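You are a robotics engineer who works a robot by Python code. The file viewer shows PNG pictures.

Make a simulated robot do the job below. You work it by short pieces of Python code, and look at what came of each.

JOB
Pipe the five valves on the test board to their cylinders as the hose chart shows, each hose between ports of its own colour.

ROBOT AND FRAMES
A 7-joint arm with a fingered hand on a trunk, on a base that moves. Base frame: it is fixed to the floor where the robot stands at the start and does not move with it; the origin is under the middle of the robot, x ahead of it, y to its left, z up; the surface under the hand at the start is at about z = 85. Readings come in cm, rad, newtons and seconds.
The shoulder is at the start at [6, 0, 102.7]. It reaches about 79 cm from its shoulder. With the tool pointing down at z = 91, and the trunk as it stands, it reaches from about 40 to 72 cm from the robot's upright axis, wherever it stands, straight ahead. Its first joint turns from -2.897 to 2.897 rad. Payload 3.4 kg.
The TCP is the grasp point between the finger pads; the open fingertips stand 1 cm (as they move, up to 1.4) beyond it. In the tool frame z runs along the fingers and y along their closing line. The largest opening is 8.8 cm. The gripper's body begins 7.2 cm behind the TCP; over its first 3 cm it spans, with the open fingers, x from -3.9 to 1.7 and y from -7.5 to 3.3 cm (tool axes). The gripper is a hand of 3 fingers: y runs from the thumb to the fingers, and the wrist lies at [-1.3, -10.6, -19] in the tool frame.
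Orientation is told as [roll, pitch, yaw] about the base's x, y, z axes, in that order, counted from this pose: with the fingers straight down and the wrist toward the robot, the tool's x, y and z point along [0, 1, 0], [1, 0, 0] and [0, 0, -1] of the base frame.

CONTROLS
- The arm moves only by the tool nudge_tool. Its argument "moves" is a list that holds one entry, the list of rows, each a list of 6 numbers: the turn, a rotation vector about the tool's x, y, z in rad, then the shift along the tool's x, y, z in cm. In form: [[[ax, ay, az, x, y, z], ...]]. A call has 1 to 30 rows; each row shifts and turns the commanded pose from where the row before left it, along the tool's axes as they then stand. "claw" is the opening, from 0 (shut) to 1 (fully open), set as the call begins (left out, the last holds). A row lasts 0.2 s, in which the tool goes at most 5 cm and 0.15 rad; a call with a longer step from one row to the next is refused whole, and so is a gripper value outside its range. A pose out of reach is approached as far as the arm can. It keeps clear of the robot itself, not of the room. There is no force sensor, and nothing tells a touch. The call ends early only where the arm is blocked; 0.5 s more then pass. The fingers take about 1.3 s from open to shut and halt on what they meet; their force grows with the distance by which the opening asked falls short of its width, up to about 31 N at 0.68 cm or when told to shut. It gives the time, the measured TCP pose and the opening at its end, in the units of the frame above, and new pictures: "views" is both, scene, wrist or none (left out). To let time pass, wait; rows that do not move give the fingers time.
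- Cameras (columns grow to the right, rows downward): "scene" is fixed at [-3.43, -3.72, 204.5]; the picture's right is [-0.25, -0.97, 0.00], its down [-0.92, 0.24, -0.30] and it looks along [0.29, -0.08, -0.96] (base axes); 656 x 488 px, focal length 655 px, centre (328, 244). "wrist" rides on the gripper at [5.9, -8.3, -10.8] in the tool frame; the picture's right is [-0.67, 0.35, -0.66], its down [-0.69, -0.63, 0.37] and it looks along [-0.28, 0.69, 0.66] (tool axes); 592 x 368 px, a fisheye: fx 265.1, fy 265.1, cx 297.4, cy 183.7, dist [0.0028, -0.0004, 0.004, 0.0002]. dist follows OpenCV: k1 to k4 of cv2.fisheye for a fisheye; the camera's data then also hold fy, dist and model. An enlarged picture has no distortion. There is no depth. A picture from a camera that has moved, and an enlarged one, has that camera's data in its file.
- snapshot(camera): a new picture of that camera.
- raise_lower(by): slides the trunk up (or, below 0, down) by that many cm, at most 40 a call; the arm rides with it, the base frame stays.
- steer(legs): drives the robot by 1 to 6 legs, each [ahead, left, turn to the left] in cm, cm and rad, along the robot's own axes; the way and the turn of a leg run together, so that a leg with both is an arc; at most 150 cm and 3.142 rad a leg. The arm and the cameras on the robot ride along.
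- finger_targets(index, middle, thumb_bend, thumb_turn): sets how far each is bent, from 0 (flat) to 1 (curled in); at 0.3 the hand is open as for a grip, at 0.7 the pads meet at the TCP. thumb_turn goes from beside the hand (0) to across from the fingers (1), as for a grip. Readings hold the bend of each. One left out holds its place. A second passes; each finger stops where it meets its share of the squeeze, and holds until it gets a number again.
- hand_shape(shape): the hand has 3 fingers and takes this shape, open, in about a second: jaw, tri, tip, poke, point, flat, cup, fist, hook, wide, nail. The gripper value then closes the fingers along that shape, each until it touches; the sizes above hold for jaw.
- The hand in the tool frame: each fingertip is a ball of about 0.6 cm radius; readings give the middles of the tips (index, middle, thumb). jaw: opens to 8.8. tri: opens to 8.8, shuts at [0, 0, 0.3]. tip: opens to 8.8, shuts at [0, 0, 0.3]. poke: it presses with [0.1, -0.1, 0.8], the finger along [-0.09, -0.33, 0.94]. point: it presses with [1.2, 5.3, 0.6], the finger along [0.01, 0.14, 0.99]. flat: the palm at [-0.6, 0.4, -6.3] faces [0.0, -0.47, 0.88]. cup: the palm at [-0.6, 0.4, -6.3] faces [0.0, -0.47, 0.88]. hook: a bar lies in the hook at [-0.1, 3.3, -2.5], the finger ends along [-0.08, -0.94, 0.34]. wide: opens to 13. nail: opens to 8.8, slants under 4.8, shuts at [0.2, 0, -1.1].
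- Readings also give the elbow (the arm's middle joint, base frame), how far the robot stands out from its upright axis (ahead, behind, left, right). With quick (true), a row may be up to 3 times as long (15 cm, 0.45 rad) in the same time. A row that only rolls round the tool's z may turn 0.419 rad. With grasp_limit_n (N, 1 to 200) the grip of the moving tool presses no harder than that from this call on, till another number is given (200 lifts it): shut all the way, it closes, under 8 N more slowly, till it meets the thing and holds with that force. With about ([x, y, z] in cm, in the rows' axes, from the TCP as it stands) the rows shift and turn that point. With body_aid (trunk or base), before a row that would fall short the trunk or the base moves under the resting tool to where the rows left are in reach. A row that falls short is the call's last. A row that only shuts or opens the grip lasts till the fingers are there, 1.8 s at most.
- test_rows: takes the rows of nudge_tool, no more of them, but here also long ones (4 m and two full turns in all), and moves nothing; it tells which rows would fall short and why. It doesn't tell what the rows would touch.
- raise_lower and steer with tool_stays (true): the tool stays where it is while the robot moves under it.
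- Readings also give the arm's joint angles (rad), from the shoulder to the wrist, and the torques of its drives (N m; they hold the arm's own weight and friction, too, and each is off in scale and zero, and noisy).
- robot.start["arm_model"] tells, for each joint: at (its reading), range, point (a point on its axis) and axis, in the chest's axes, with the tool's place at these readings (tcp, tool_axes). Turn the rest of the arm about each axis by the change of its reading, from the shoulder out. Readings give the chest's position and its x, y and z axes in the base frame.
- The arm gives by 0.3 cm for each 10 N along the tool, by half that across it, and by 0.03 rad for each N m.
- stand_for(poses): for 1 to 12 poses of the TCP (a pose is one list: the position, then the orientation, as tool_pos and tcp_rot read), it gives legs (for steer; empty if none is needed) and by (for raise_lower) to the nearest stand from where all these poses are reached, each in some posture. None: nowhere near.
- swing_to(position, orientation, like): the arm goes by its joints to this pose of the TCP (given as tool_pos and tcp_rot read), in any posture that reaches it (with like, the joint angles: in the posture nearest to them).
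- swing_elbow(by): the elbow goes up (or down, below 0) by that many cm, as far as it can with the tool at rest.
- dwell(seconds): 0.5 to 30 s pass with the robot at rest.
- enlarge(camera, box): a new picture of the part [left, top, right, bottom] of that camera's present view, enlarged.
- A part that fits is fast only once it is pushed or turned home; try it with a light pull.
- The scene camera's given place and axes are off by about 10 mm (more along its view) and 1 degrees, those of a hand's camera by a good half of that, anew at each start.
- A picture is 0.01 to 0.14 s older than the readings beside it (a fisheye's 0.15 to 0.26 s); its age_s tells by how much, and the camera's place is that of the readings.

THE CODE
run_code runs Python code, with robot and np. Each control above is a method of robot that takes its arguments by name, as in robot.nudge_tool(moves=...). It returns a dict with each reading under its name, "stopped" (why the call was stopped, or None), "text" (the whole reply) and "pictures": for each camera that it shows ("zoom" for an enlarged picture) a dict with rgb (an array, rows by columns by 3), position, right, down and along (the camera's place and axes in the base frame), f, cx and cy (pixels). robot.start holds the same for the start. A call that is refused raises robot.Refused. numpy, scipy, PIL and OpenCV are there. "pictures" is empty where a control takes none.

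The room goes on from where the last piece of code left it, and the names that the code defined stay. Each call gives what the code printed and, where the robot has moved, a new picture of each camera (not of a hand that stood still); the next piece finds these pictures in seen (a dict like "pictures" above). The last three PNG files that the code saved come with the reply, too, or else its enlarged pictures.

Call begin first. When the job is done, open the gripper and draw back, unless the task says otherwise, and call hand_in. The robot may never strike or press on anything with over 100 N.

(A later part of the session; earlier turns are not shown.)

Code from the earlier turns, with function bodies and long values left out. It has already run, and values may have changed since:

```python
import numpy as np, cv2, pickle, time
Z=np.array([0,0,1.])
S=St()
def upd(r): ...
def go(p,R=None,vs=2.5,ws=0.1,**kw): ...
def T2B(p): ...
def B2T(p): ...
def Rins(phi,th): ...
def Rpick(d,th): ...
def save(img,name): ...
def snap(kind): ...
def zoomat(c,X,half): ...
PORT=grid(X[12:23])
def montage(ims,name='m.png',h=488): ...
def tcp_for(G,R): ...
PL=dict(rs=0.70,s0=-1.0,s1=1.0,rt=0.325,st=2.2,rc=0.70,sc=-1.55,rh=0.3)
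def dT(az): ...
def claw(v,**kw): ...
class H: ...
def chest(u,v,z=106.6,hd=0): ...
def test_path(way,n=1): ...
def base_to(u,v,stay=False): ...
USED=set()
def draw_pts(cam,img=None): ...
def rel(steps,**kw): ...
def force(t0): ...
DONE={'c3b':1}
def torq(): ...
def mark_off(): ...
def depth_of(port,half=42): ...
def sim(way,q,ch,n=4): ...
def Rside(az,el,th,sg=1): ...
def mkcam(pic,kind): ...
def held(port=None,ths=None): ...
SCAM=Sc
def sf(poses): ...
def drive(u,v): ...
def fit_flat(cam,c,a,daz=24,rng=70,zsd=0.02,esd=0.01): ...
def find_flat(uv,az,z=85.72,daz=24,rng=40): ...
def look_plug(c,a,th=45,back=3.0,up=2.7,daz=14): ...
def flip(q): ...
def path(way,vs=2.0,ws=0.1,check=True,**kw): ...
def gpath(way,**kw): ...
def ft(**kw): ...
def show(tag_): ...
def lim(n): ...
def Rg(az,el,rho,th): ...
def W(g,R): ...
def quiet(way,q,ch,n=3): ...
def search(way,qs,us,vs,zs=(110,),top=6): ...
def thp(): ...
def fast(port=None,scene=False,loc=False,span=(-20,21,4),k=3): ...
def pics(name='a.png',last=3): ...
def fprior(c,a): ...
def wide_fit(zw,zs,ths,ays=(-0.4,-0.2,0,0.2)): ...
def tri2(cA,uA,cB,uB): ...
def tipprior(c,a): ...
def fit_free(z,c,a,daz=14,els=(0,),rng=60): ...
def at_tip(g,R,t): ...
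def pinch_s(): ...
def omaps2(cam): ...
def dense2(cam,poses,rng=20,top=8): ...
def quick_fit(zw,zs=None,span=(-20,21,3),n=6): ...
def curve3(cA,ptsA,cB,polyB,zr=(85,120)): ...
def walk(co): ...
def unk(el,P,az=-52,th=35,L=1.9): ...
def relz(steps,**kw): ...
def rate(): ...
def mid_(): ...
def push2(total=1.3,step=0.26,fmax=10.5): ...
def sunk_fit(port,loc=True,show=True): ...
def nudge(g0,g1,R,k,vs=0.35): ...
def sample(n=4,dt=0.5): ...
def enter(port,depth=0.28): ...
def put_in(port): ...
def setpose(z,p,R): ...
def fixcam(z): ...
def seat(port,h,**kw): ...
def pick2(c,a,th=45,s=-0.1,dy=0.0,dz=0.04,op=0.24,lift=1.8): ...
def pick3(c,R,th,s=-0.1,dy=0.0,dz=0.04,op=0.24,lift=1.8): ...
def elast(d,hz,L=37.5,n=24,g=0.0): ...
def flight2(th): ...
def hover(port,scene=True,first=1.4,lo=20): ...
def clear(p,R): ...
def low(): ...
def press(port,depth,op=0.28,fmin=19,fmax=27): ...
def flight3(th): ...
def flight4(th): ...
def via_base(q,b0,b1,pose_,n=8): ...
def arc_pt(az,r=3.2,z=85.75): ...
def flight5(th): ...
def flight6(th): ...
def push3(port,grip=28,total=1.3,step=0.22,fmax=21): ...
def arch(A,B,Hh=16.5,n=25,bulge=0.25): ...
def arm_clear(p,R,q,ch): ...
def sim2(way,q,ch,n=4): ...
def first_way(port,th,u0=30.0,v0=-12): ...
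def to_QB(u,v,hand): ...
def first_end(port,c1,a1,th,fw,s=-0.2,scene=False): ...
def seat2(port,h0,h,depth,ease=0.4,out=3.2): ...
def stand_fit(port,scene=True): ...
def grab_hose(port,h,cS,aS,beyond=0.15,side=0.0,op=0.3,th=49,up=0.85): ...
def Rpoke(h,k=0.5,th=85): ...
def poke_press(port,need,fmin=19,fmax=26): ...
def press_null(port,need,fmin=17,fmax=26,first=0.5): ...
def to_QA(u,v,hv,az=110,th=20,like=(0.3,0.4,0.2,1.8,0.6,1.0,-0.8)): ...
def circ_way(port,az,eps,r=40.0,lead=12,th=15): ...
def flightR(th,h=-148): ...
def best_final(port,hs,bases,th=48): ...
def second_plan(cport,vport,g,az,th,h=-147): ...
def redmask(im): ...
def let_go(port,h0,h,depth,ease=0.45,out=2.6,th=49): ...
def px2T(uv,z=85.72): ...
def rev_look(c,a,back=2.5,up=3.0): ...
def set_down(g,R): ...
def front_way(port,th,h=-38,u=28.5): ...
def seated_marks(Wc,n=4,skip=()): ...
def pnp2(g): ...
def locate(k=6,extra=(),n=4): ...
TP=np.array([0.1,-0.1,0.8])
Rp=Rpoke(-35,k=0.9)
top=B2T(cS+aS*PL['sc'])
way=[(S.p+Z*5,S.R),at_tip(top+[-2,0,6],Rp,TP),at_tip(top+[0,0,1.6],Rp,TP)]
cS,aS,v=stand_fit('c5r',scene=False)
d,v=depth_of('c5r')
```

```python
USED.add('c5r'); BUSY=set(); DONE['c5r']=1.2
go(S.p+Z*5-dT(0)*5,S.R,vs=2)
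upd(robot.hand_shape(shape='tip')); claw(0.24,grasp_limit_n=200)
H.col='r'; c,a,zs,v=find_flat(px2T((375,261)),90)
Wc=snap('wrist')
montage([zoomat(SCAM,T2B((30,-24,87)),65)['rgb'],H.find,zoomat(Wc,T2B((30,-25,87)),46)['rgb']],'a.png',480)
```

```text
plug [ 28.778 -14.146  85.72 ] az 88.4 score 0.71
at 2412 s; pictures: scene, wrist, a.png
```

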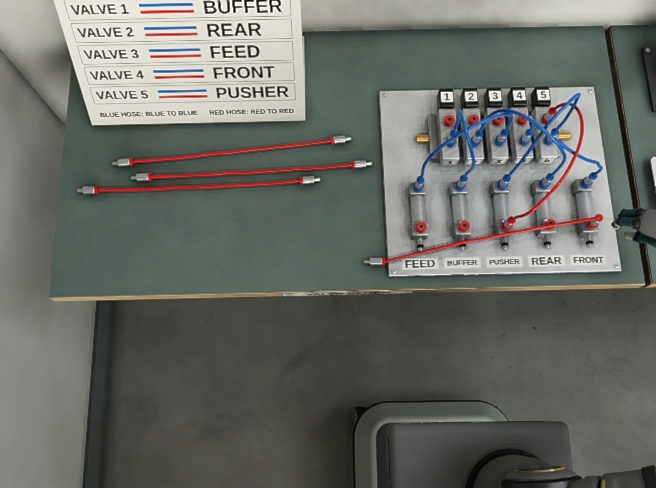

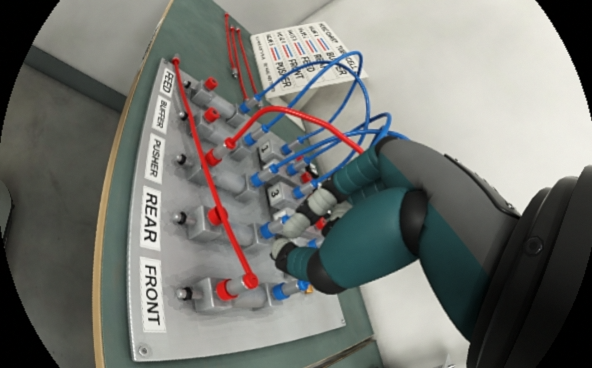

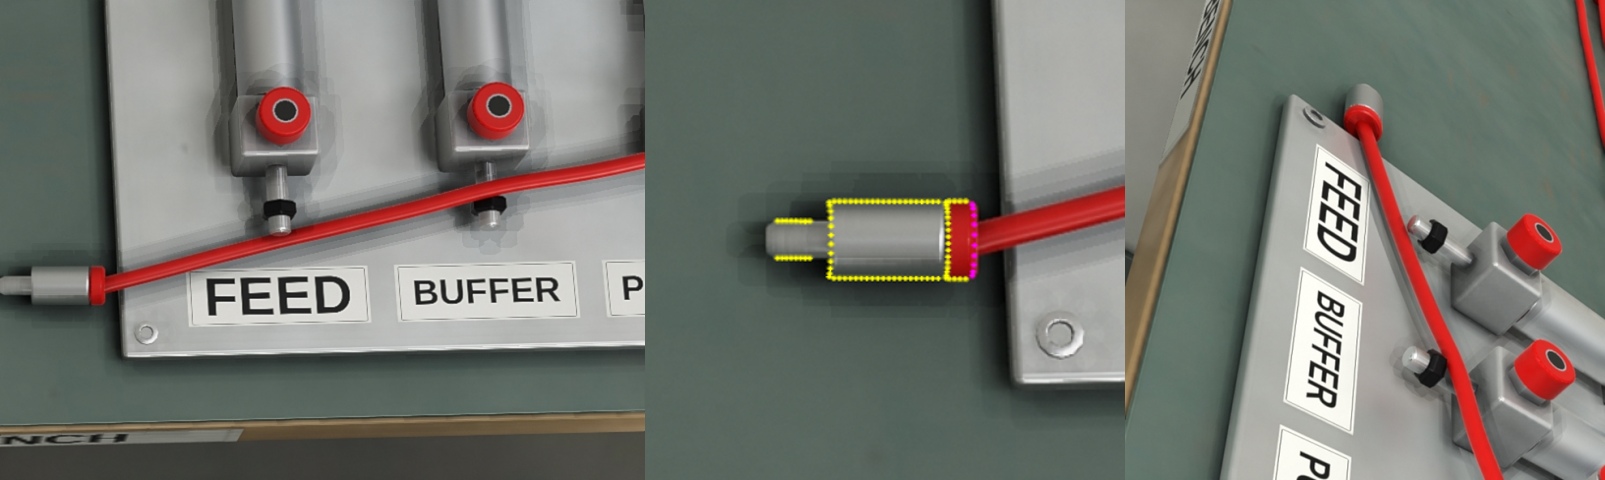

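```python
def sph(port,az,el,r,paz,pel,th,rho=0):
    """plug whose collar is at distance r from the seated collar of port"""
    o=B2T(PORT[port])+[0,0,2.7]; d=lambda A,E:np.array([np.cos(np.radians(A))*np.cos(np.radians(E)),np.sin(np.radians(A))*np.cos(np.radians(E)),np.sin(np.radians(E))])
    g=o+r*d(az,el)+1.55*d(paz,pel); return W(g,Rg(paz,pel,rho,th))
g=B2T(c); th=48
w0=[W((g[0],g[1]-2,89),Rg(88,0,0,33)),W(g,Rg(88,0,0,33))]
w1=[W((26.5,-15.5,88.5),Rg(92,-8,0,th)),sph('c5r',98,8,37,94,2,th),sph('c5r',95,30,37,88,10,th),sph('c5r',85,46,37,72,10,th),sph('c5r',62,51,37,55,8,th)]
for p,R in w1: print(np.round(B2T(p),1))
QA2=(0.7,0.3,0.4,2.1,1.4,0.8,-1.3)
out=search(w0+w1,[QA2],(-24,-18,-12),(-32,-24,-16,-8),top=8)
w2=[sph('c5r',62,51,37,55,8,th),sph('c5r',28,45,36,32,0,th),W((57,-42.5,112),Rg(26,-18,4,th)),W((57,-42.7,103),Rg(26,-40,6,th)),W((54.8,-42.5,97.3),Rins(-145,th))]
out=search(w2[1:],[(0.8,0.05,0.6,1.9,-0.6,0.44,1.4)],(1.8,),(-38,-32,-26,-20))
```

```text
[ 26.5 -15.7  88.7]
[ 28.7 -15.9  98.7]
[ 31.1 -20.3 112.2]
[ 36.5 -26.7 120.3]
[ 45.6 -31.9 122.4]
margin 0.60 base (-24,-16,110) posture 0 elbow z 126 [ 0.64  0.67  0.37  1.95  1.49  0.45 -1.53] [0.51 0.75 0.09 0.77 0.79 0.83 0.19]
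margin 0.51 base (-24,-24,110) posture 0 elbow z 127 [ 0.51  0.65  0.46  2.02  1.9   0.32 -1.81] [0.39 0.56 0.11 1.07 0.77 0.64 0.22]
margin 0.51 base (-18,-8,110) posture 0 elbow z 128 [ 0.8   0.6   0.25  2.04  1.36  0.65 -1.58] [0.72 0.7  0.1  0.85 0.91 0.97 0.  ]
margin 0.43 base (-24,-32,110) posture 0 elbow z 127 [ 0.17  0.63  0.33  2.02  2.33  0.3  -2.01] [ 0.1   0.46 -0.09  1.21  0.81  0.53  0.3 ]
margin 0.36 base (-18,-16,110) posture 0 elbow z 129 [ 0.72  0.54  0.37  2.2   1.67  0.51 -1.76] [ 0.68  0.46  0.22  1.23  0.9   0.75 -0.02]
margin 0.30 base (-12,-8,110) posture 0 elbow z 130 [ 0.89  0.49  0.21  2.25  1.41  0.71 -1.74] [ 0.86  0.46  0.15  1.23  1.01  0.96 -0.18]
margin 0.26 base (-18,-24,110) posture 0 elbow z 130 [ 0.54  0.51  0.44  2.28  2.12  0.42 -2.03] [0.54 0.31 0.21 1.44 0.92 0.6  0.03]
margin 0.23 base (-18,-32,110) posture 0 elbow z 130 [ 0.18  0.5   0.35  2.27  2.56  0.41 -2.22] [ 0.17  0.22 -0.01  1.55  0.91  0.46  0.15]
margin 0.71 base (1,-20,110) posture 0 elbow z 124 [1.13 0.13 0.62 1.73 0.56 0.39 0.33] [ 0.18  0.87  0.07  1.19 -1.06  1.29  1.  ]
margin 0.54 base (1,-26,110) posture 0 elbow z 124 [ 0.94 -0.    0.52  1.85  0.49  0.33  0.51] [ 0.22  0.88  0.33  1.23 -1.19  1.46  1.12]
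margin 0.38 base (1,-32,110) posture 0 elbow z 123 [ 0.78 -0.09  0.52  1.93  0.19  0.28  0.91] [ 0.22  0.93  0.53  1.21 -1.28  1.63  1.21]
margin 0.25 base (1,-38,110) posture 0 elbow z 122 [ 0.77 -0.14  0.66  1.97 -0.2   0.29  1.4 ] [ 0.13  0.99  0.62  1.14 -1.3   1.75  1.27]
at 2412 s; pictures: none, as the robot has not moved
```

```python
to_QA(-20,-16,-12,az=95,th=25,like=(0.6,0.4,0.35,2.0,1.3,0.7,-1.3))
print(B2T(S.p),B2T(S.cp))
R=Rpick(a,33); path([(tcp_for(c+Z*9-2*a,R),R)],vs=2.5,ws=0.12)
R=Rpick(a,33); path([(tcp_for(c+Z*3-2.6*a,R),R)],vs=1.5)
z=zoomat(snap('wrist'),c,48); z['tips']=S.tips.copy(); H.col='r'
c1,a1,v=fit_free(z,c,a,daz=8,els=(0,-5,-10)); print(S.q); save(draw_pts(z),'a.png')
```

```text
swing q [ 0.759 -0.009  0.565  2.171  0.988  0.641 -0.862] elbow [-26.292 -16.299 136.09 ]
[ 25.964 -12.131 105.14 ] [-20.103 -15.841 110.01 ]
fit 0.91 [ 28.838 -14.32   85.77 ] az 86.7 el -6.6
[ 0.867  0.658  0.555  2.1    1.506  0.393 -1.684]
at 2422 s; pictures: scene, wrist, a.png
```

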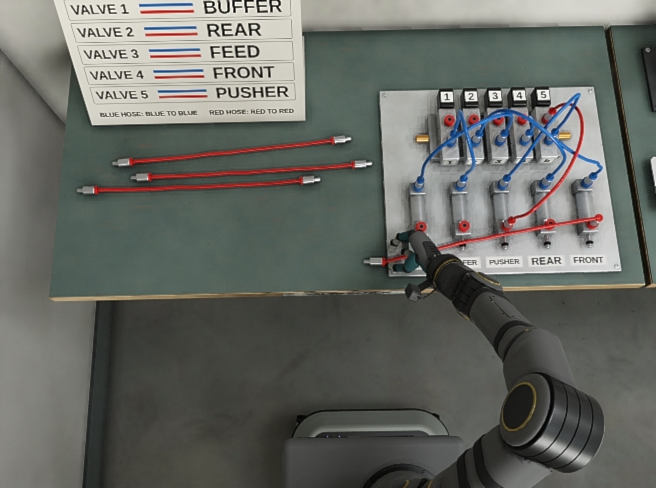

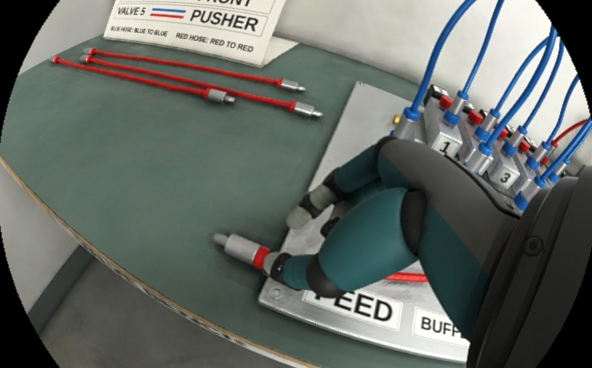

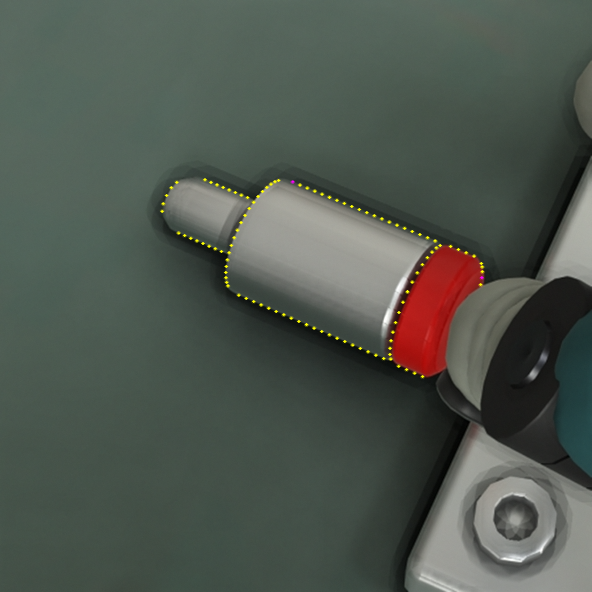

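```python
H.shots=[]; th=41
ok=pick3(c1+Z*0.03,Rg(86.7,-6.6,0,th),th,s=-0.25,lift=1.1); print(ok)
if ok:
    fast(span=(-12,13,3)); pinch_s(); print(B2T(H.C))
    montage([draw_pts(H.zw),snap('wrist')['rgb']],'a.png',420)
```

```text
pick err [ 0.02 -0.03 -0.07] tip gaps 2.26 2.29 2.12 mid [ 0.075 -0.235  0.34 ]
True
t2428 score 0.88/0.00 th 39.4 ay -0.06 c [ 0.387 -0.139  0.145] dtip -0.00 axis [ 0.01   0.996 -0.088]
pinch at s -0.12, plug outward by -0.33, gap 2.12
[ 28.832 -14.294  87.198]
at 2428 s; pictures: scene, wrist, a.png
```

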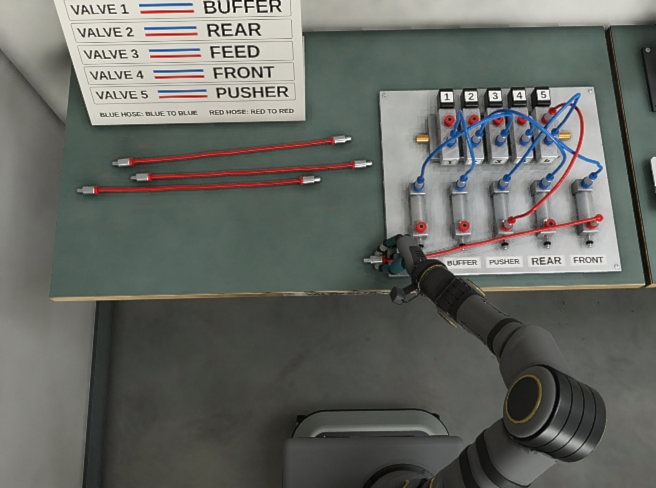

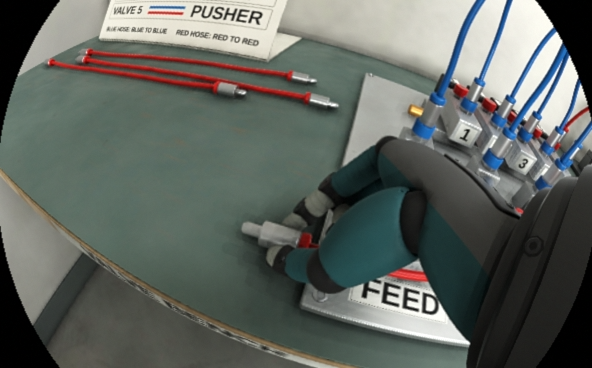

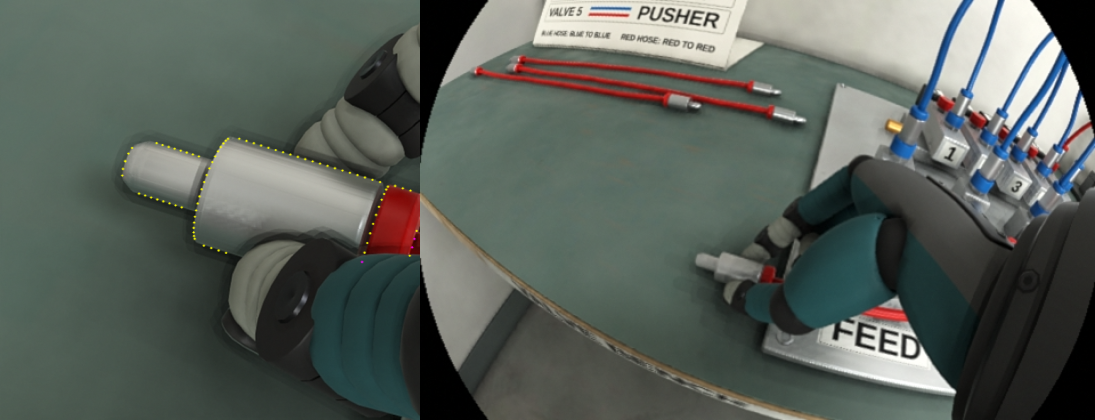

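```python
C=B2T(H.C)
rel([(T2B([-0.6,-15.0-C[1],0]),np.zeros(3),0.4)]); H.t0=torq()
rel([(T2B([0,0,86.55-C[2]]),np.zeros(3),0.5)]); print(np.round(force(H.t0),1))
fast(span=(-6,19,3)); pinch_s(); print(B2T(H.C))
montage([draw_pts(H.zw)],'a.png',420)
```

```text
[ 0.9 -0.3 -1.5]
t2430 score 0.89/0.00 th 42.1 ay -0.02 c [ 0.378 -0.183  0.15 ] dtip 0.00 axis [ 0.046  0.99  -0.135]
pinch at s -0.11, plug outward by -0.34, gap 2.20
[ 28.193 -14.949  86.531]
at 2430 s; pictures: scene, wrist, a.png
```

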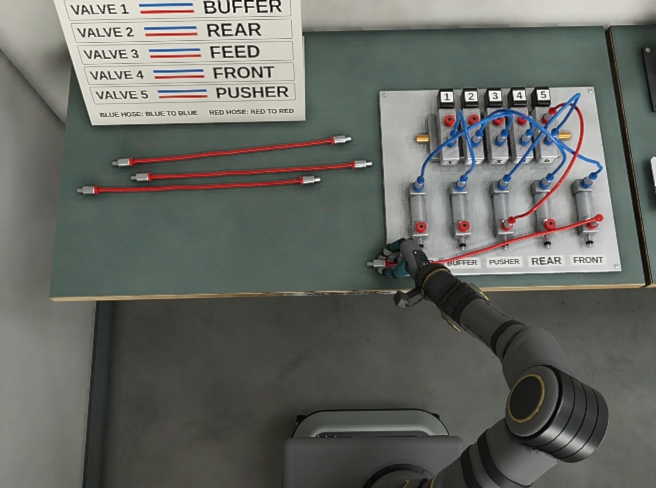

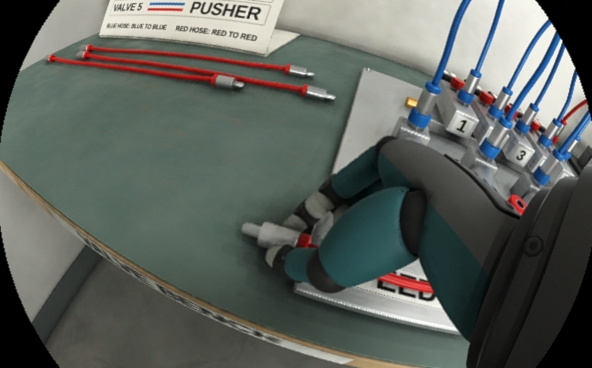

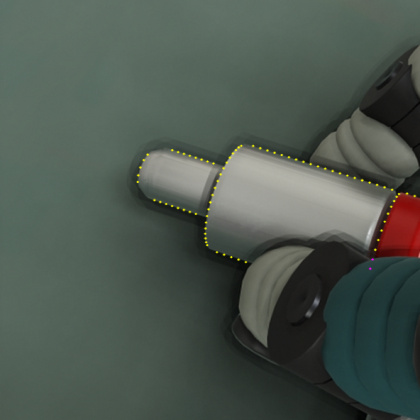

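```python
rel([(T2B([0,0,-0.22]),np.zeros(3),0.3)]); print(np.round(force(H.t0),1))
fast(span=(-6,19,3)); pinch_s(); print(B2T(H.C))
montage([draw_pts(H.zw)],'a.png',420)
```

```text
[-3.  -2.6  1.7]
t2431 score 0.87/0.00 th 49.3 ay -0.04 c [ 0.395 -0.146  0.239] dtip -0.00 axis [ 0.023  0.966 -0.257]
pinch at s -0.13, plug outward by -0.29, gap 2.09
[ 28.139 -14.87   86.276]
at 2431 s; pictures: scene, wrist, a.png
```

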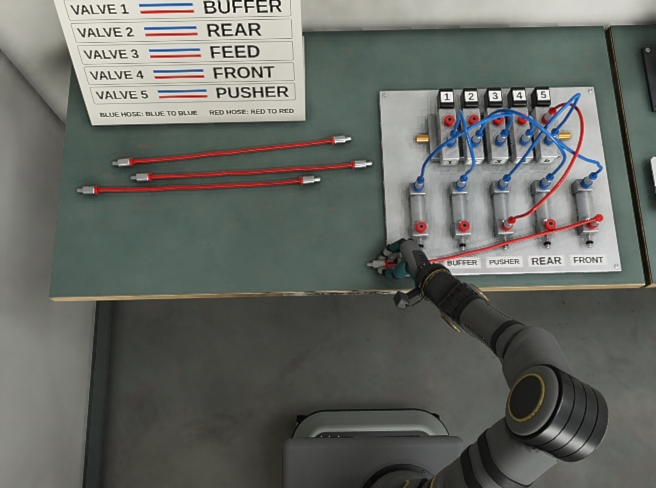

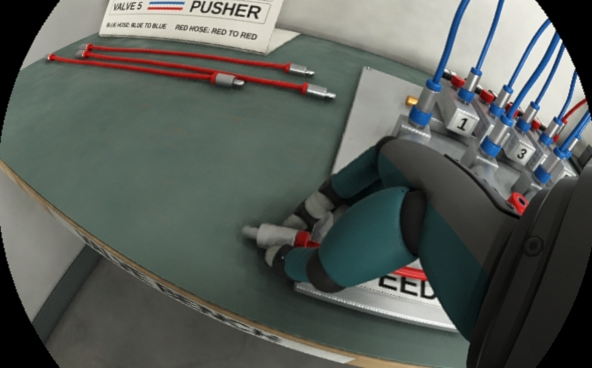

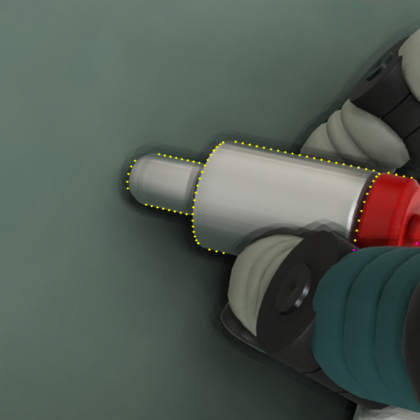

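```python
th=48
path([W((27.3,-15.2,87.8),Rg(92,-13,0,th))],vs=1.2)
fast(span=(-9,10,3)); pinch_s()
montage([zoomat(SCAM,T2B((30,-38,88)),70)['rgb'],draw_pts(H.zw)],'a.png',520)
```

```text
t2432 score 0.87/0.00 th 42.1 ay -0.00 c [ 0.365 -0.15   0.237] dtip 0.00 axis [-0.037  0.992 -0.118]
pinch at s -0.14, plug outward by -0.25, gap 2.09
at 2432 s; pictures: scene, wrist, a.png
```

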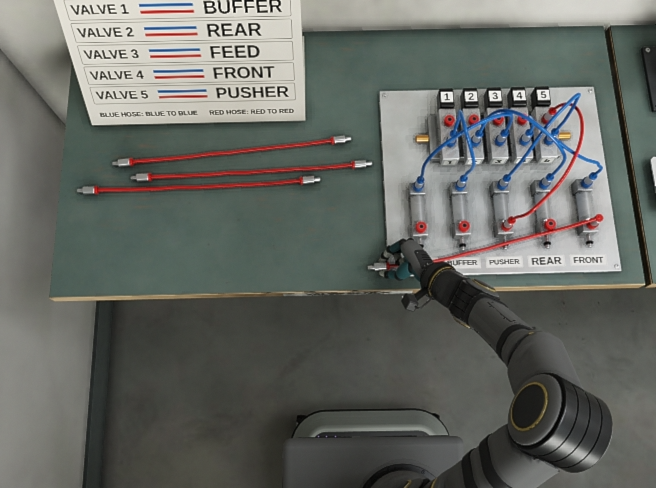

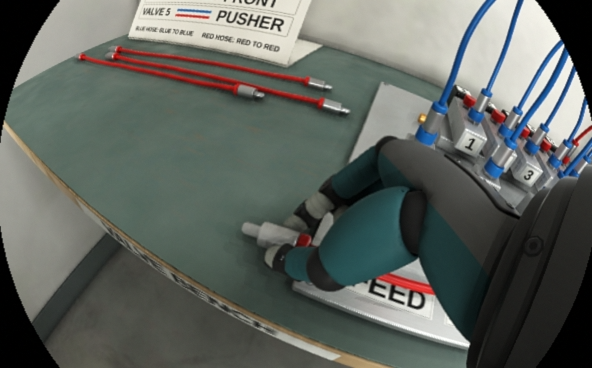

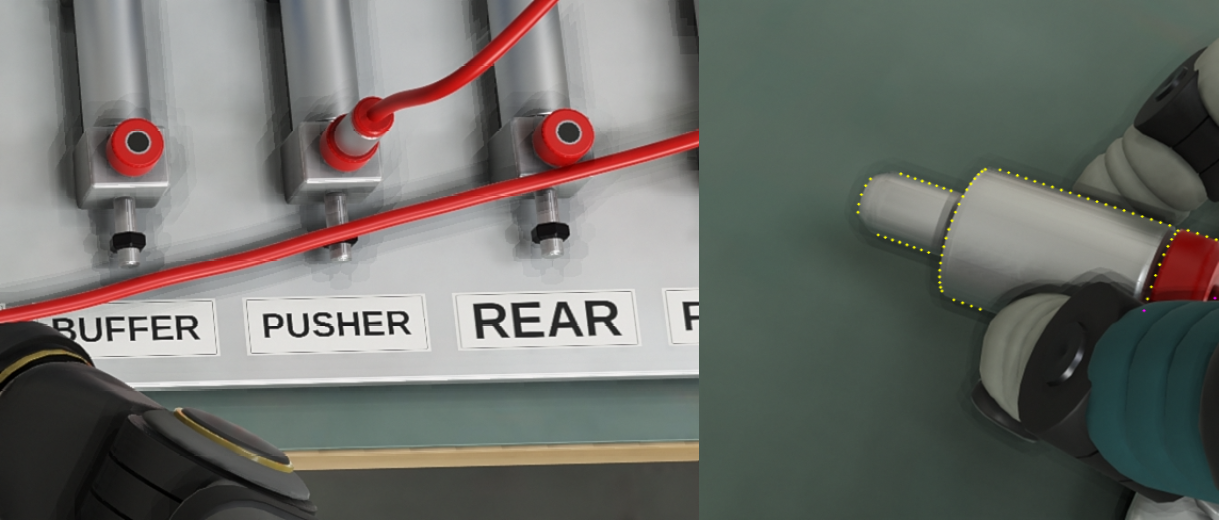

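```python
w1=[sph('c5r',99,8,37,95,2,th),sph('c5r',96,30,37,90,12,th)]
if test_path(w1):
    path(w1,vs=3,ws=0.13,check=False)
    fast(span=(-15,13,3)); pinch_s(); print(S.q,B2T(H.C))
    montage([zoomat(SCAM,T2B((33,-40,100)),120)['rgb'],draw_pts(H.zw)],'a.png',480)
```

```text
t2434 score 0.78/0.00 th 34.4 ay -0.00 c [ 0.37  -0.139  0.164] dtip -0.00 axis [-0.     0.903  0.429]
pinch at s -0.14, plug outward by -0.30, gap 2.09
[ 0.976  0.367  0.499  1.775  1.129  1.119 -0.733] [ 30.587 -20.016 112.411]
at 2434 s; pictures: scene, wrist, a.png
```

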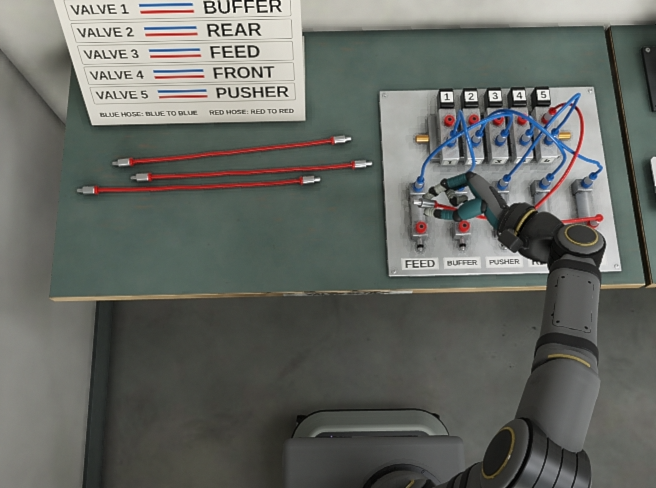

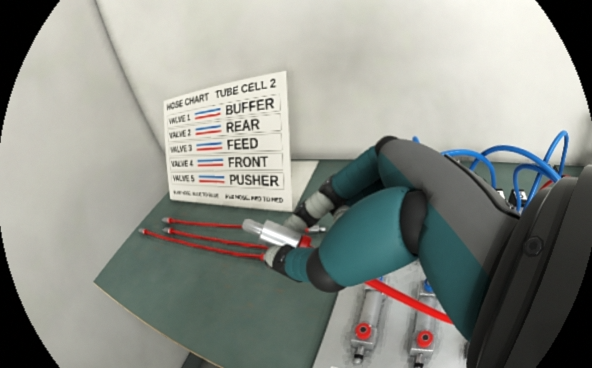

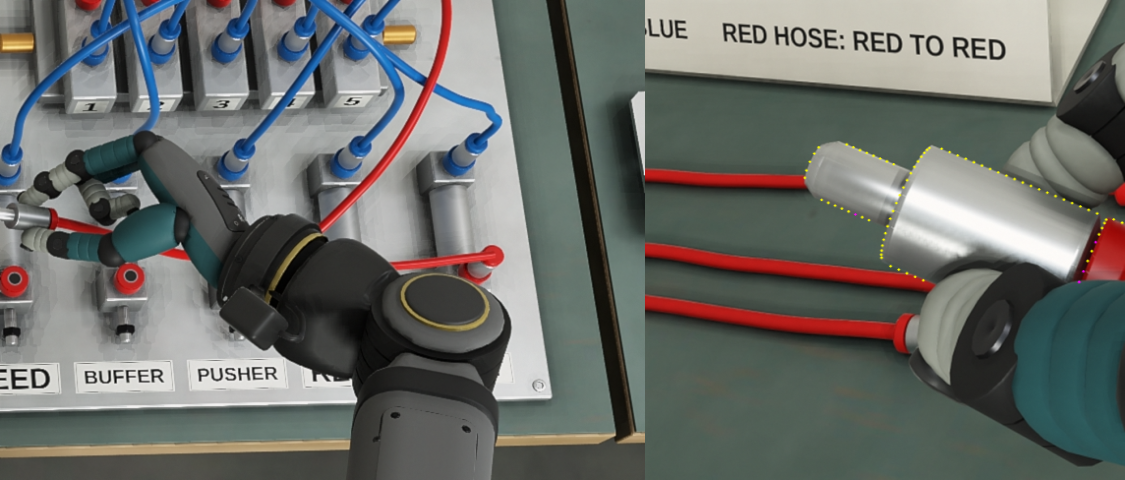

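```python
wa=[sph('c5r',96,31,37,90,40,th),sph('c5r',85,42,37,76,44,th),sph('c5r',64,45,36.5,60,44,th)]
wb=[sph('c5r',40,43,36.5,44,40,th),sph('c5r',24,38,35,32,26,th),W((57,-43,110),Rg(26,0,4,th)),W((57,-42.7,103),Rg(26,-32,6,th)),W((54.8,-42.5,97.3),Rins(-145,45))]
print('here'); q1=sim2([(S.p,S.R)]+wa+wb[:2],S.q,(S.cp,None)); print(test_path(wa))
for b in ((-8,-20),(-3,-20),(1.8,-20),(1.8,-26)):
    print(b); ch=chest(b[0],b[1],110); sim2(wa[-1:]+wb,[1.0,0.2,0.5,1.9,1.4,0.9,0.0],ch)
```

```text
here
[ 30.5 -20.4 112.2] q [ 0.99  0.37  0.51  1.78  1.13  1.12 -0.74] err 0.00 fore 9.0 hand 9.0 chart 9.0
[ 30.6 -21.  113.4] q [ 1.08  0.61  0.58  1.77  1.34  1.31 -0.72] err 0.00 fore 9.0 hand 9.0 chart 9.0
[ 36.5 -25.3 119.1] q [ 1.1   0.59  0.63  1.64  1.5   1.13 -0.59] err 0.00 fore 9.0 hand 9.0 chart 9.0
[ 45.6 -29.6 120.2] q [ 0.96  0.74  0.64  1.38  1.6   0.79 -0.6 ] err 0.00 fore 9.0 hand 6.7 chart 9.0
[ 55.  -35.7 119.2] q [ 0.71  1.    0.52  0.86  1.47  0.47 -0.41] err 0.00 fore 9.0 hand 3.9 chart 9.0
[ 60.  -41.7 115.6] q [ 0.34  1.21 -0.32  0.42  1.36  0.45  0.28] err 4.37 fore 6.3 hand 3.1 chart 9.0
True
(-8, -20)
[ 45.6 -29.6 120.2] q [ 1.1   0.25  0.53  2.02  1.89  1.07 -0.77] err 0.00 fore 9.0 hand 6.7 chart 9.0
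[ 55.  -35.7 119.2] q [ 0.98  0.47  0.54  1.72  2.08  0.68 -0.94] err 0.00 fore 9.0 hand 3.9 chart 9.0
[ 60.  -41.7 115.6] q [ 0.85  0.62  0.48  1.45  2.02  0.29 -0.98] err 0.00 fore 6.6 hand 3.1 chart 9.0
[ 56.8 -43.1 110.2] q [ 1.03  0.62  0.8   1.53  1.75 -0.24 -1.1 ] err 0.01 fore 7.3 hand 2.2 chart 9.0
[ 56.9 -42.7 103.2] q [ 0.81  0.86  0.86  1.23  1.79 -0.84 -1.63] err 0.00 fore 5.3 hand 0.4 chart 9.0
[ 54.9 -42.4  97.5] q [ 0.12  1.51  0.64  0.06  1.5  -1.6  -2.57] err 3.78 fore -1.2 hand 1.3 chart 9.0
(-3, -20)
[ 45.6 -29.6 120.2] q [ 1.16  0.09  0.46  2.19  1.88  1.21 -0.75] err 0.00 fore 9.0 hand 6.7 chart 9.0
[ 55.  -35.7 119.2] q [ 1.05  0.31  0.51  1.93  2.09  0.8  -0.92] err 0.00 fore 9.0 hand 3.9 chart 9.0
[ 60.  -41.7 115.6] q [ 0.94  0.45  0.46  1.69  2.1   0.41 -1.03] err 0.00 fore 6.6 hand 3.1 chart 9.0
[ 56.8 -43.1 110.2] q [ 0.94  0.37  0.52  1.76  1.82 -0.01 -1.  ] err 0.01 fore 7.3 hand 2.2 chart 9.0
[ 56.9 -42.7 103.2] q [ 0.97  0.68  0.88  1.53  1.81 -0.73 -1.52] err 0.00 fore 5.3 hand 0.4 chart 9.0
[ 54.9 -42.4  97.5] q [ 0.3   1.25  0.58  0.63  1.63 -1.6  -2.33] err 0.00 fore -0.8 hand 1.3 chart 9.0
(1.8, -20)
[ 45.6 -29.6 120.2] q [ 1.21 -0.04  0.38  2.33  1.83  1.34 -0.73] err 0.00 fore 9.0 hand 6.7 chart 9.0
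[ 55.  -35.7 119.2] q [ 1.11  0.16  0.45  2.1   2.06  0.93 -0.88] err 0.00 fore 9.0 hand 3.9 chart 9.0
[ 60.  -41.7 115.6] q [ 1.02  0.3   0.44  1.88  2.09  0.52 -1.01] err 0.00 fore 6.6 hand 3.1 chart 9.0
[ 56.8 -43.1 110.2] q [ 0.95  0.2   0.41  1.96  1.9   0.12 -1.04] err 0.00 fore 7.3 hand 2.2 chart 9.0
[ 56.9 -42.7 103.2] q [ 1.13  0.51  0.92  1.77  1.83 -0.63 -1.46] err 0.00 fore 5.3 hand 0.4 chart 9.0
[ 54.9 -42.4  97.5] q [ 0.48  1.    0.64  1.15  1.65 -1.56 -2.1 ] err 0.00 fore 0.4 hand 1.3 chart 9.0
(1.8, -26)
[ 45.6 -29.6 120.2] q [ 1.1  -0.21  0.42  2.48  1.99  1.28 -0.75] err 0.01 fore 9.0 hand 6.7 chart 9.0
[ 55.  -35.7 119.2] q [ 1.04  0.03  0.51  2.24  2.25  0.88 -0.97] err 0.00 fore 9.0 hand 3.9 chart 9.0
[ 60.  -41.7 115.6] q [ 0.96  0.19  0.5   2.03  2.37  0.48 -1.21] err 0.00 fore 6.6 hand 3.1 chart 9.0
[ 56.8 -43.1 110.2] q [ 0.33  0.08 -0.08  2.08  2.6   0.09 -1.61] err 0.01 fore 7.3 hand 2.2 chart 9.0
[ 56.9 -42.7 103.2] q [ 0.06  0.29 -0.21  1.85  2.34 -0.41 -1.59] err 0.01 fore 5.3 hand 0.4 chart 9.0
[ 54.9 -42.4  97.5] q [ 0.01  0.89  0.    1.18  2.16 -1.4  -2.11] err 0.00 fore 1.4 hand 1.3 chart 9.0
at 2434 s; pictures: scene, wrist
```

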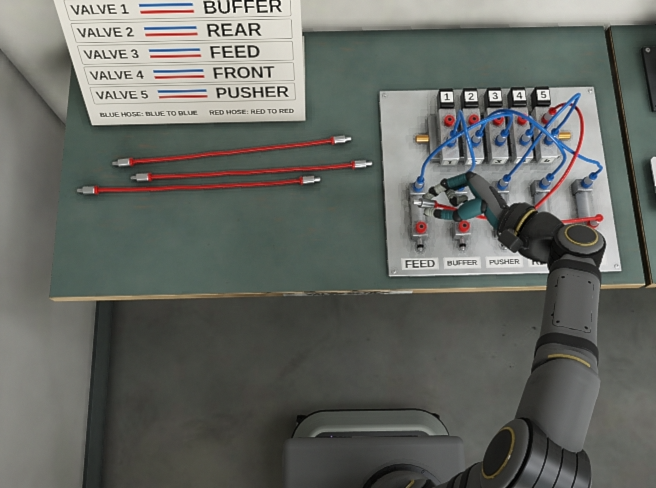

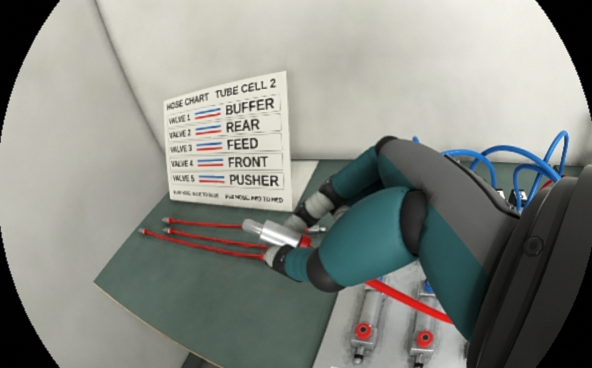

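```python
path(wa[:2],vs=2.5,ws=0.13,check=False)
fast(span=(-12,19,3)); pinch_s(); print(S.q,B2T(H.C))
montage([zoomat(SCAM,T2B((36,-40,104)),120)['rgb'],draw_pts(H.zw)],'a.png',480)
```

```text
t2436 score 0.74/0.00 th 38.1 ay -0.00 c [ 0.364 -0.123  0.218] dtip 0.00 axis [0.138 0.57  0.81 ]
pinch at s -0.15, plug outward by -0.26, gap 2.09
[ 1.03   0.579  0.555  1.627  1.529  1.161 -0.586] [ 36.597 -24.85  119.599]
at 2436 s; pictures: scene, wrist, a.png
```

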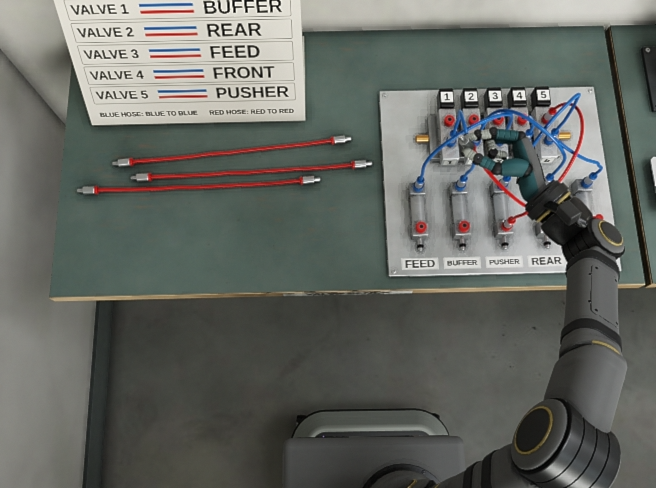

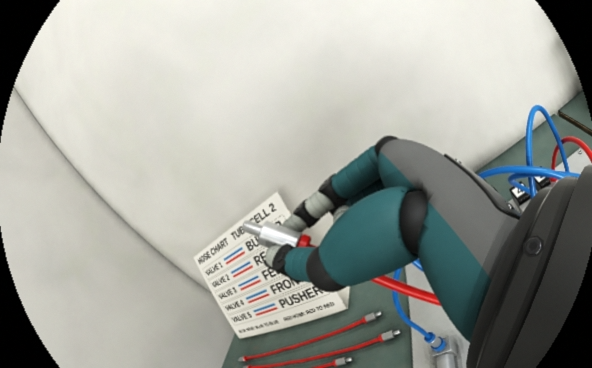

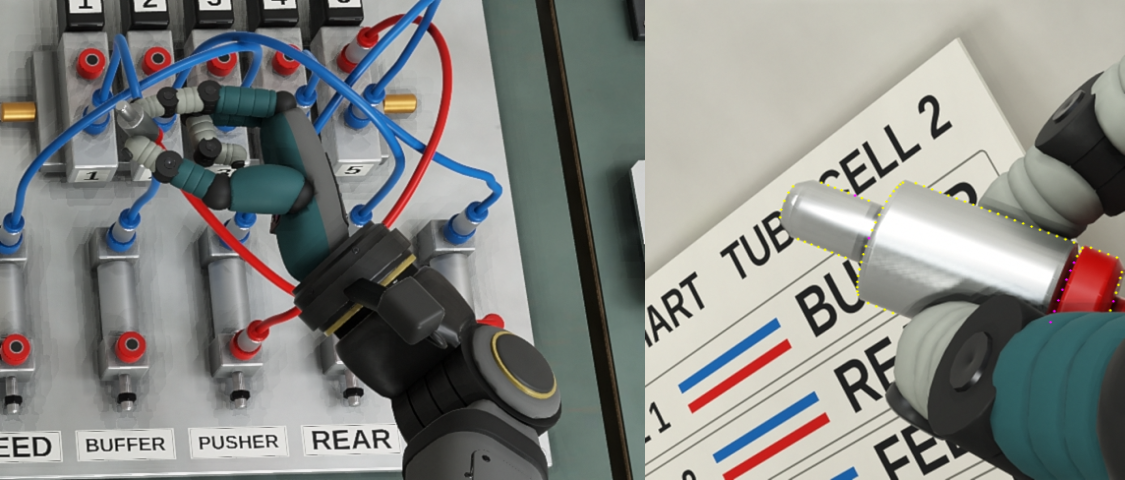

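```python
b=B2T(S.cp); drive(b[0]+9,b[1]-4)
path([W((43,-31,119.5),Rg(54,48,0,th))],vs=2.5,ws=0.13)
fast(span=(-12,19,3)); pinch_s(); print(S.q,B2T(H.C),B2T(S.cp))
montage([zoomat(SCAM,T2B((38,-42,104)),120)['rgb'],snap('wrist')['rgb']],'a.png',480)
```

```text
t2439 score 0.67/0.00 th 36.6 ay 0.03 c [ 0.39  -0.117  0.218] dtip 0.00 axis [0.325 0.392 0.861]
pinch at s -0.18, plug outward by -0.27, gap 2.09
[ 1.166  0.29   0.604  2.07   2.04   1.054 -0.892] [ 43.102 -30.925 119.808] [-10.94  -19.693 110.14 ]
at 2439 s; pictures: scene, wrist, a.png
```

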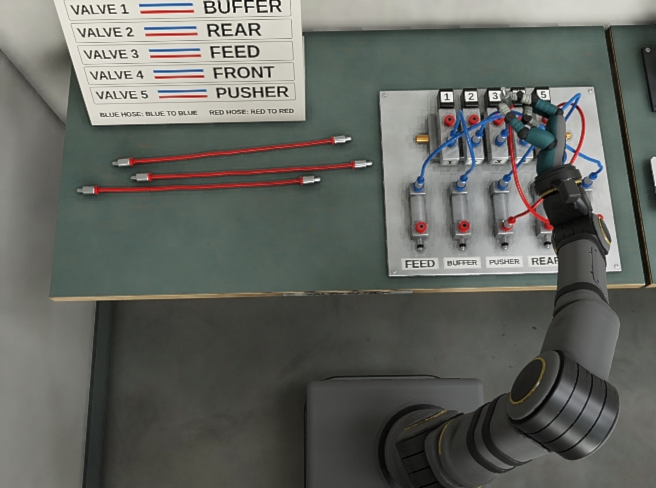

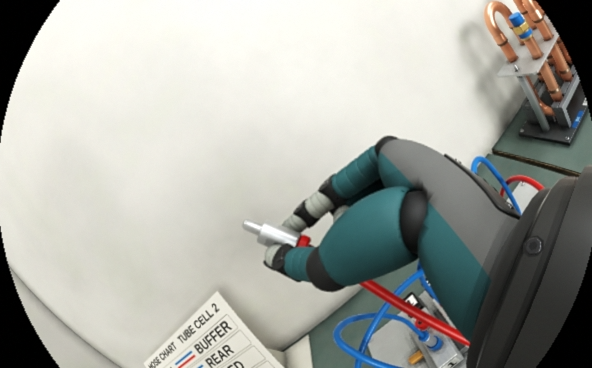

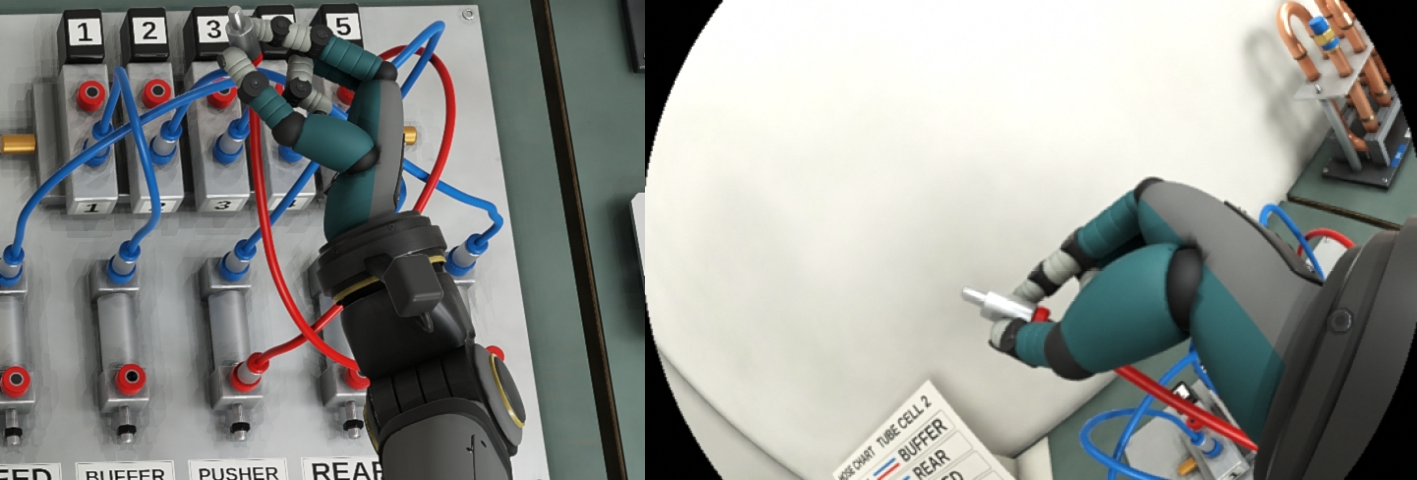

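```python
path([W((42,-33,120.5),Rg(46,50,0,th))],vs=2.5,ws=0.13)
b=B2T(S.cp); drive(1.8,b[1]-4.5)
fast(span=(-12,19,3)); pinch_s(); print(S.q,B2T(H.C),B2T(S.cp), 'dist',np.linalg.norm(H.C+H.A*PL['sc']-PORT['c5r']-Z*2.7))
montage([zoomat(SCAM,T2B((40,-44,104)),120)['rgb'],snap('wrist')['rgb']],'a.png',480)
```

```text
t2441 score 0.58/0.00 th 39.8 ay 0.00 c [ 0.362 -0.162  0.159] dtip 0.00 axis [0.368 0.381 0.848]
pinch at s -0.13, plug outward by -0.35, gap 2.15
[ 1.192  0.192  0.597  2.164  2.204  1.051 -0.937] [ 54.578 -37.246 120.715] [  1.694 -24.304 110.2  ] dist 36.341486845196904
at 2441 s; pictures: scene, wrist, a.png
```

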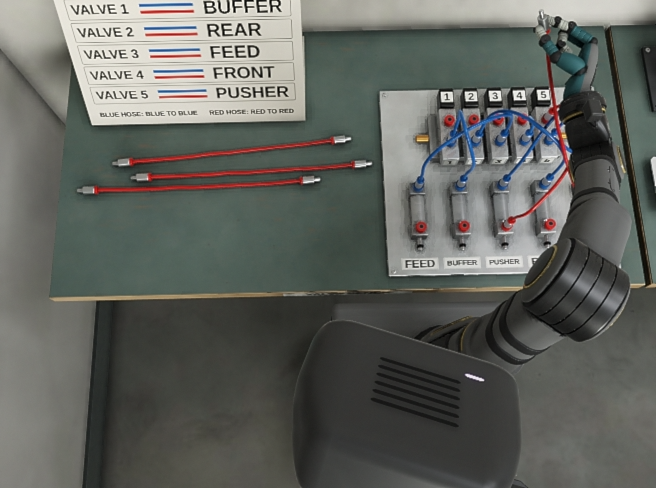

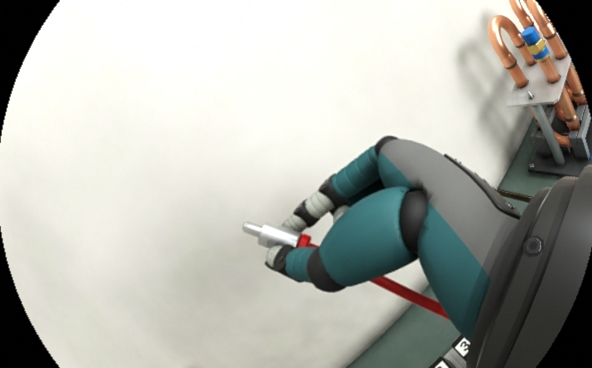

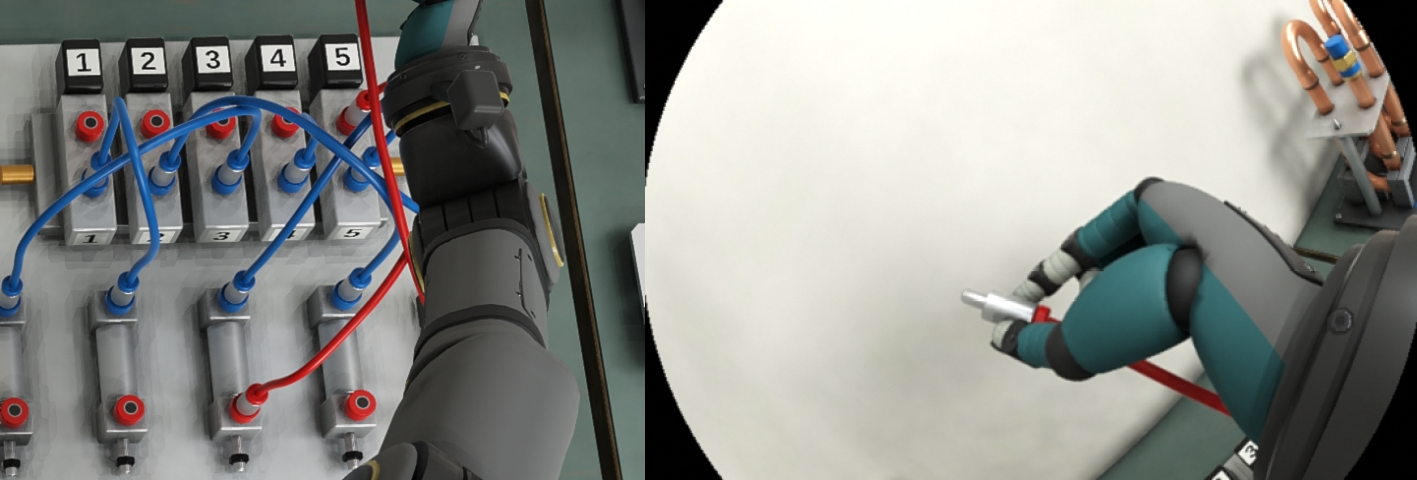

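```python
wb=[W((59,-41,116.5),Rg(32,30,0,44)),W((58.5,-42.5,110.5),Rg(26,4,4,44)),W((58,-42.7,104),Rg(26,-24,6,44)),W((56,-42.5,98.5),Rg(30,-52,4,44)),W((54.3,-42.5,95.2),Rins(-145,42))]
sim2([(S.p,S.R)]+wb,S.q,(S.cp,None)); print(test_path(wb))
```

```text
[ 54.5 -37.6 120.5] q [ 1.2   0.2   0.61  2.17  2.21  1.05 -0.94] err 0.00 fore 7.8 hand 3.4 chart 9.0
[ 58.8 -41.1 116.5] q [ 1.09  0.17  0.6   2.04  2.27  0.49 -1.13] err 0.00 fore 8.1 hand 3.6 chart 9.0
[ 58.3 -42.6 110.7] q [ 0.49  0.15  0.08  1.99  2.57  0.06 -1.58] err 0.01 fore 7.8 hand 2.6 chart 9.0
[ 57.9 -42.7 104.2] q [ 0.29  0.3   0.01  1.82  2.26 -0.38 -1.53] err 0.00 fore 5.5 hand 1.1 chart 9.0
[ 56.  -42.5  98.8] q [ 0.31  0.53  0.18  1.62  2.17 -0.83 -1.75] err 0.00 fore 3.3 hand 0.9 chart 9.0
[ 54.4 -42.4  95.4] q [ 0.14  0.97  0.19  1.17  1.98 -1.46 -2.07] err 0.00 fore -0.3 hand 1.8 chart 9.0
True
at 2441 s; pictures: scene, wrist
```

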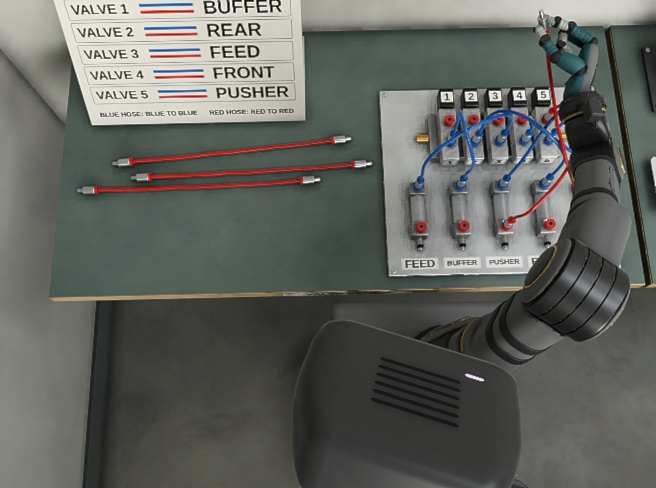

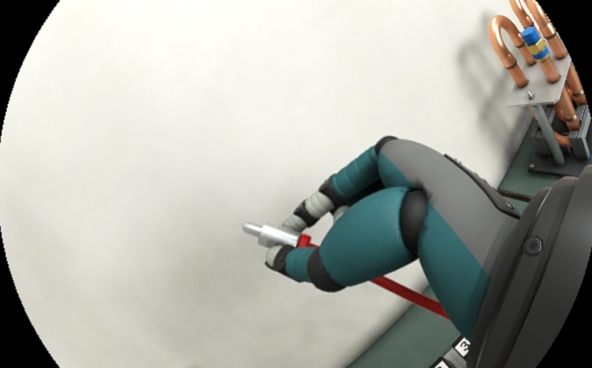

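```python
path(wb[:3],vs=2.2,ws=0.12,check=False)
fast(span=(-15,19,3)); pinch_s(); print(S.q,B2T(H.C))
montage([zoomat(SCAM,T2B((44,-46,102)),110)['rgb'],snap('wrist')['rgb']],'a.png',480)
```

```text
t2444 score 0.76/0.00 th 45.5 ay 0.01 c [ 0.355 -0.093  0.2  ] dtip -0.00 axis [ 0.817  0.378 -0.435]
pinch at s -0.20, plug outward by -0.21, gap 2.12
[ 0.075  0.311 -0.232  1.822  2.409 -0.342 -1.634] [ 58.183 -42.518 104.016]
at 2445 s; pictures: scene, wrist, a.png
```

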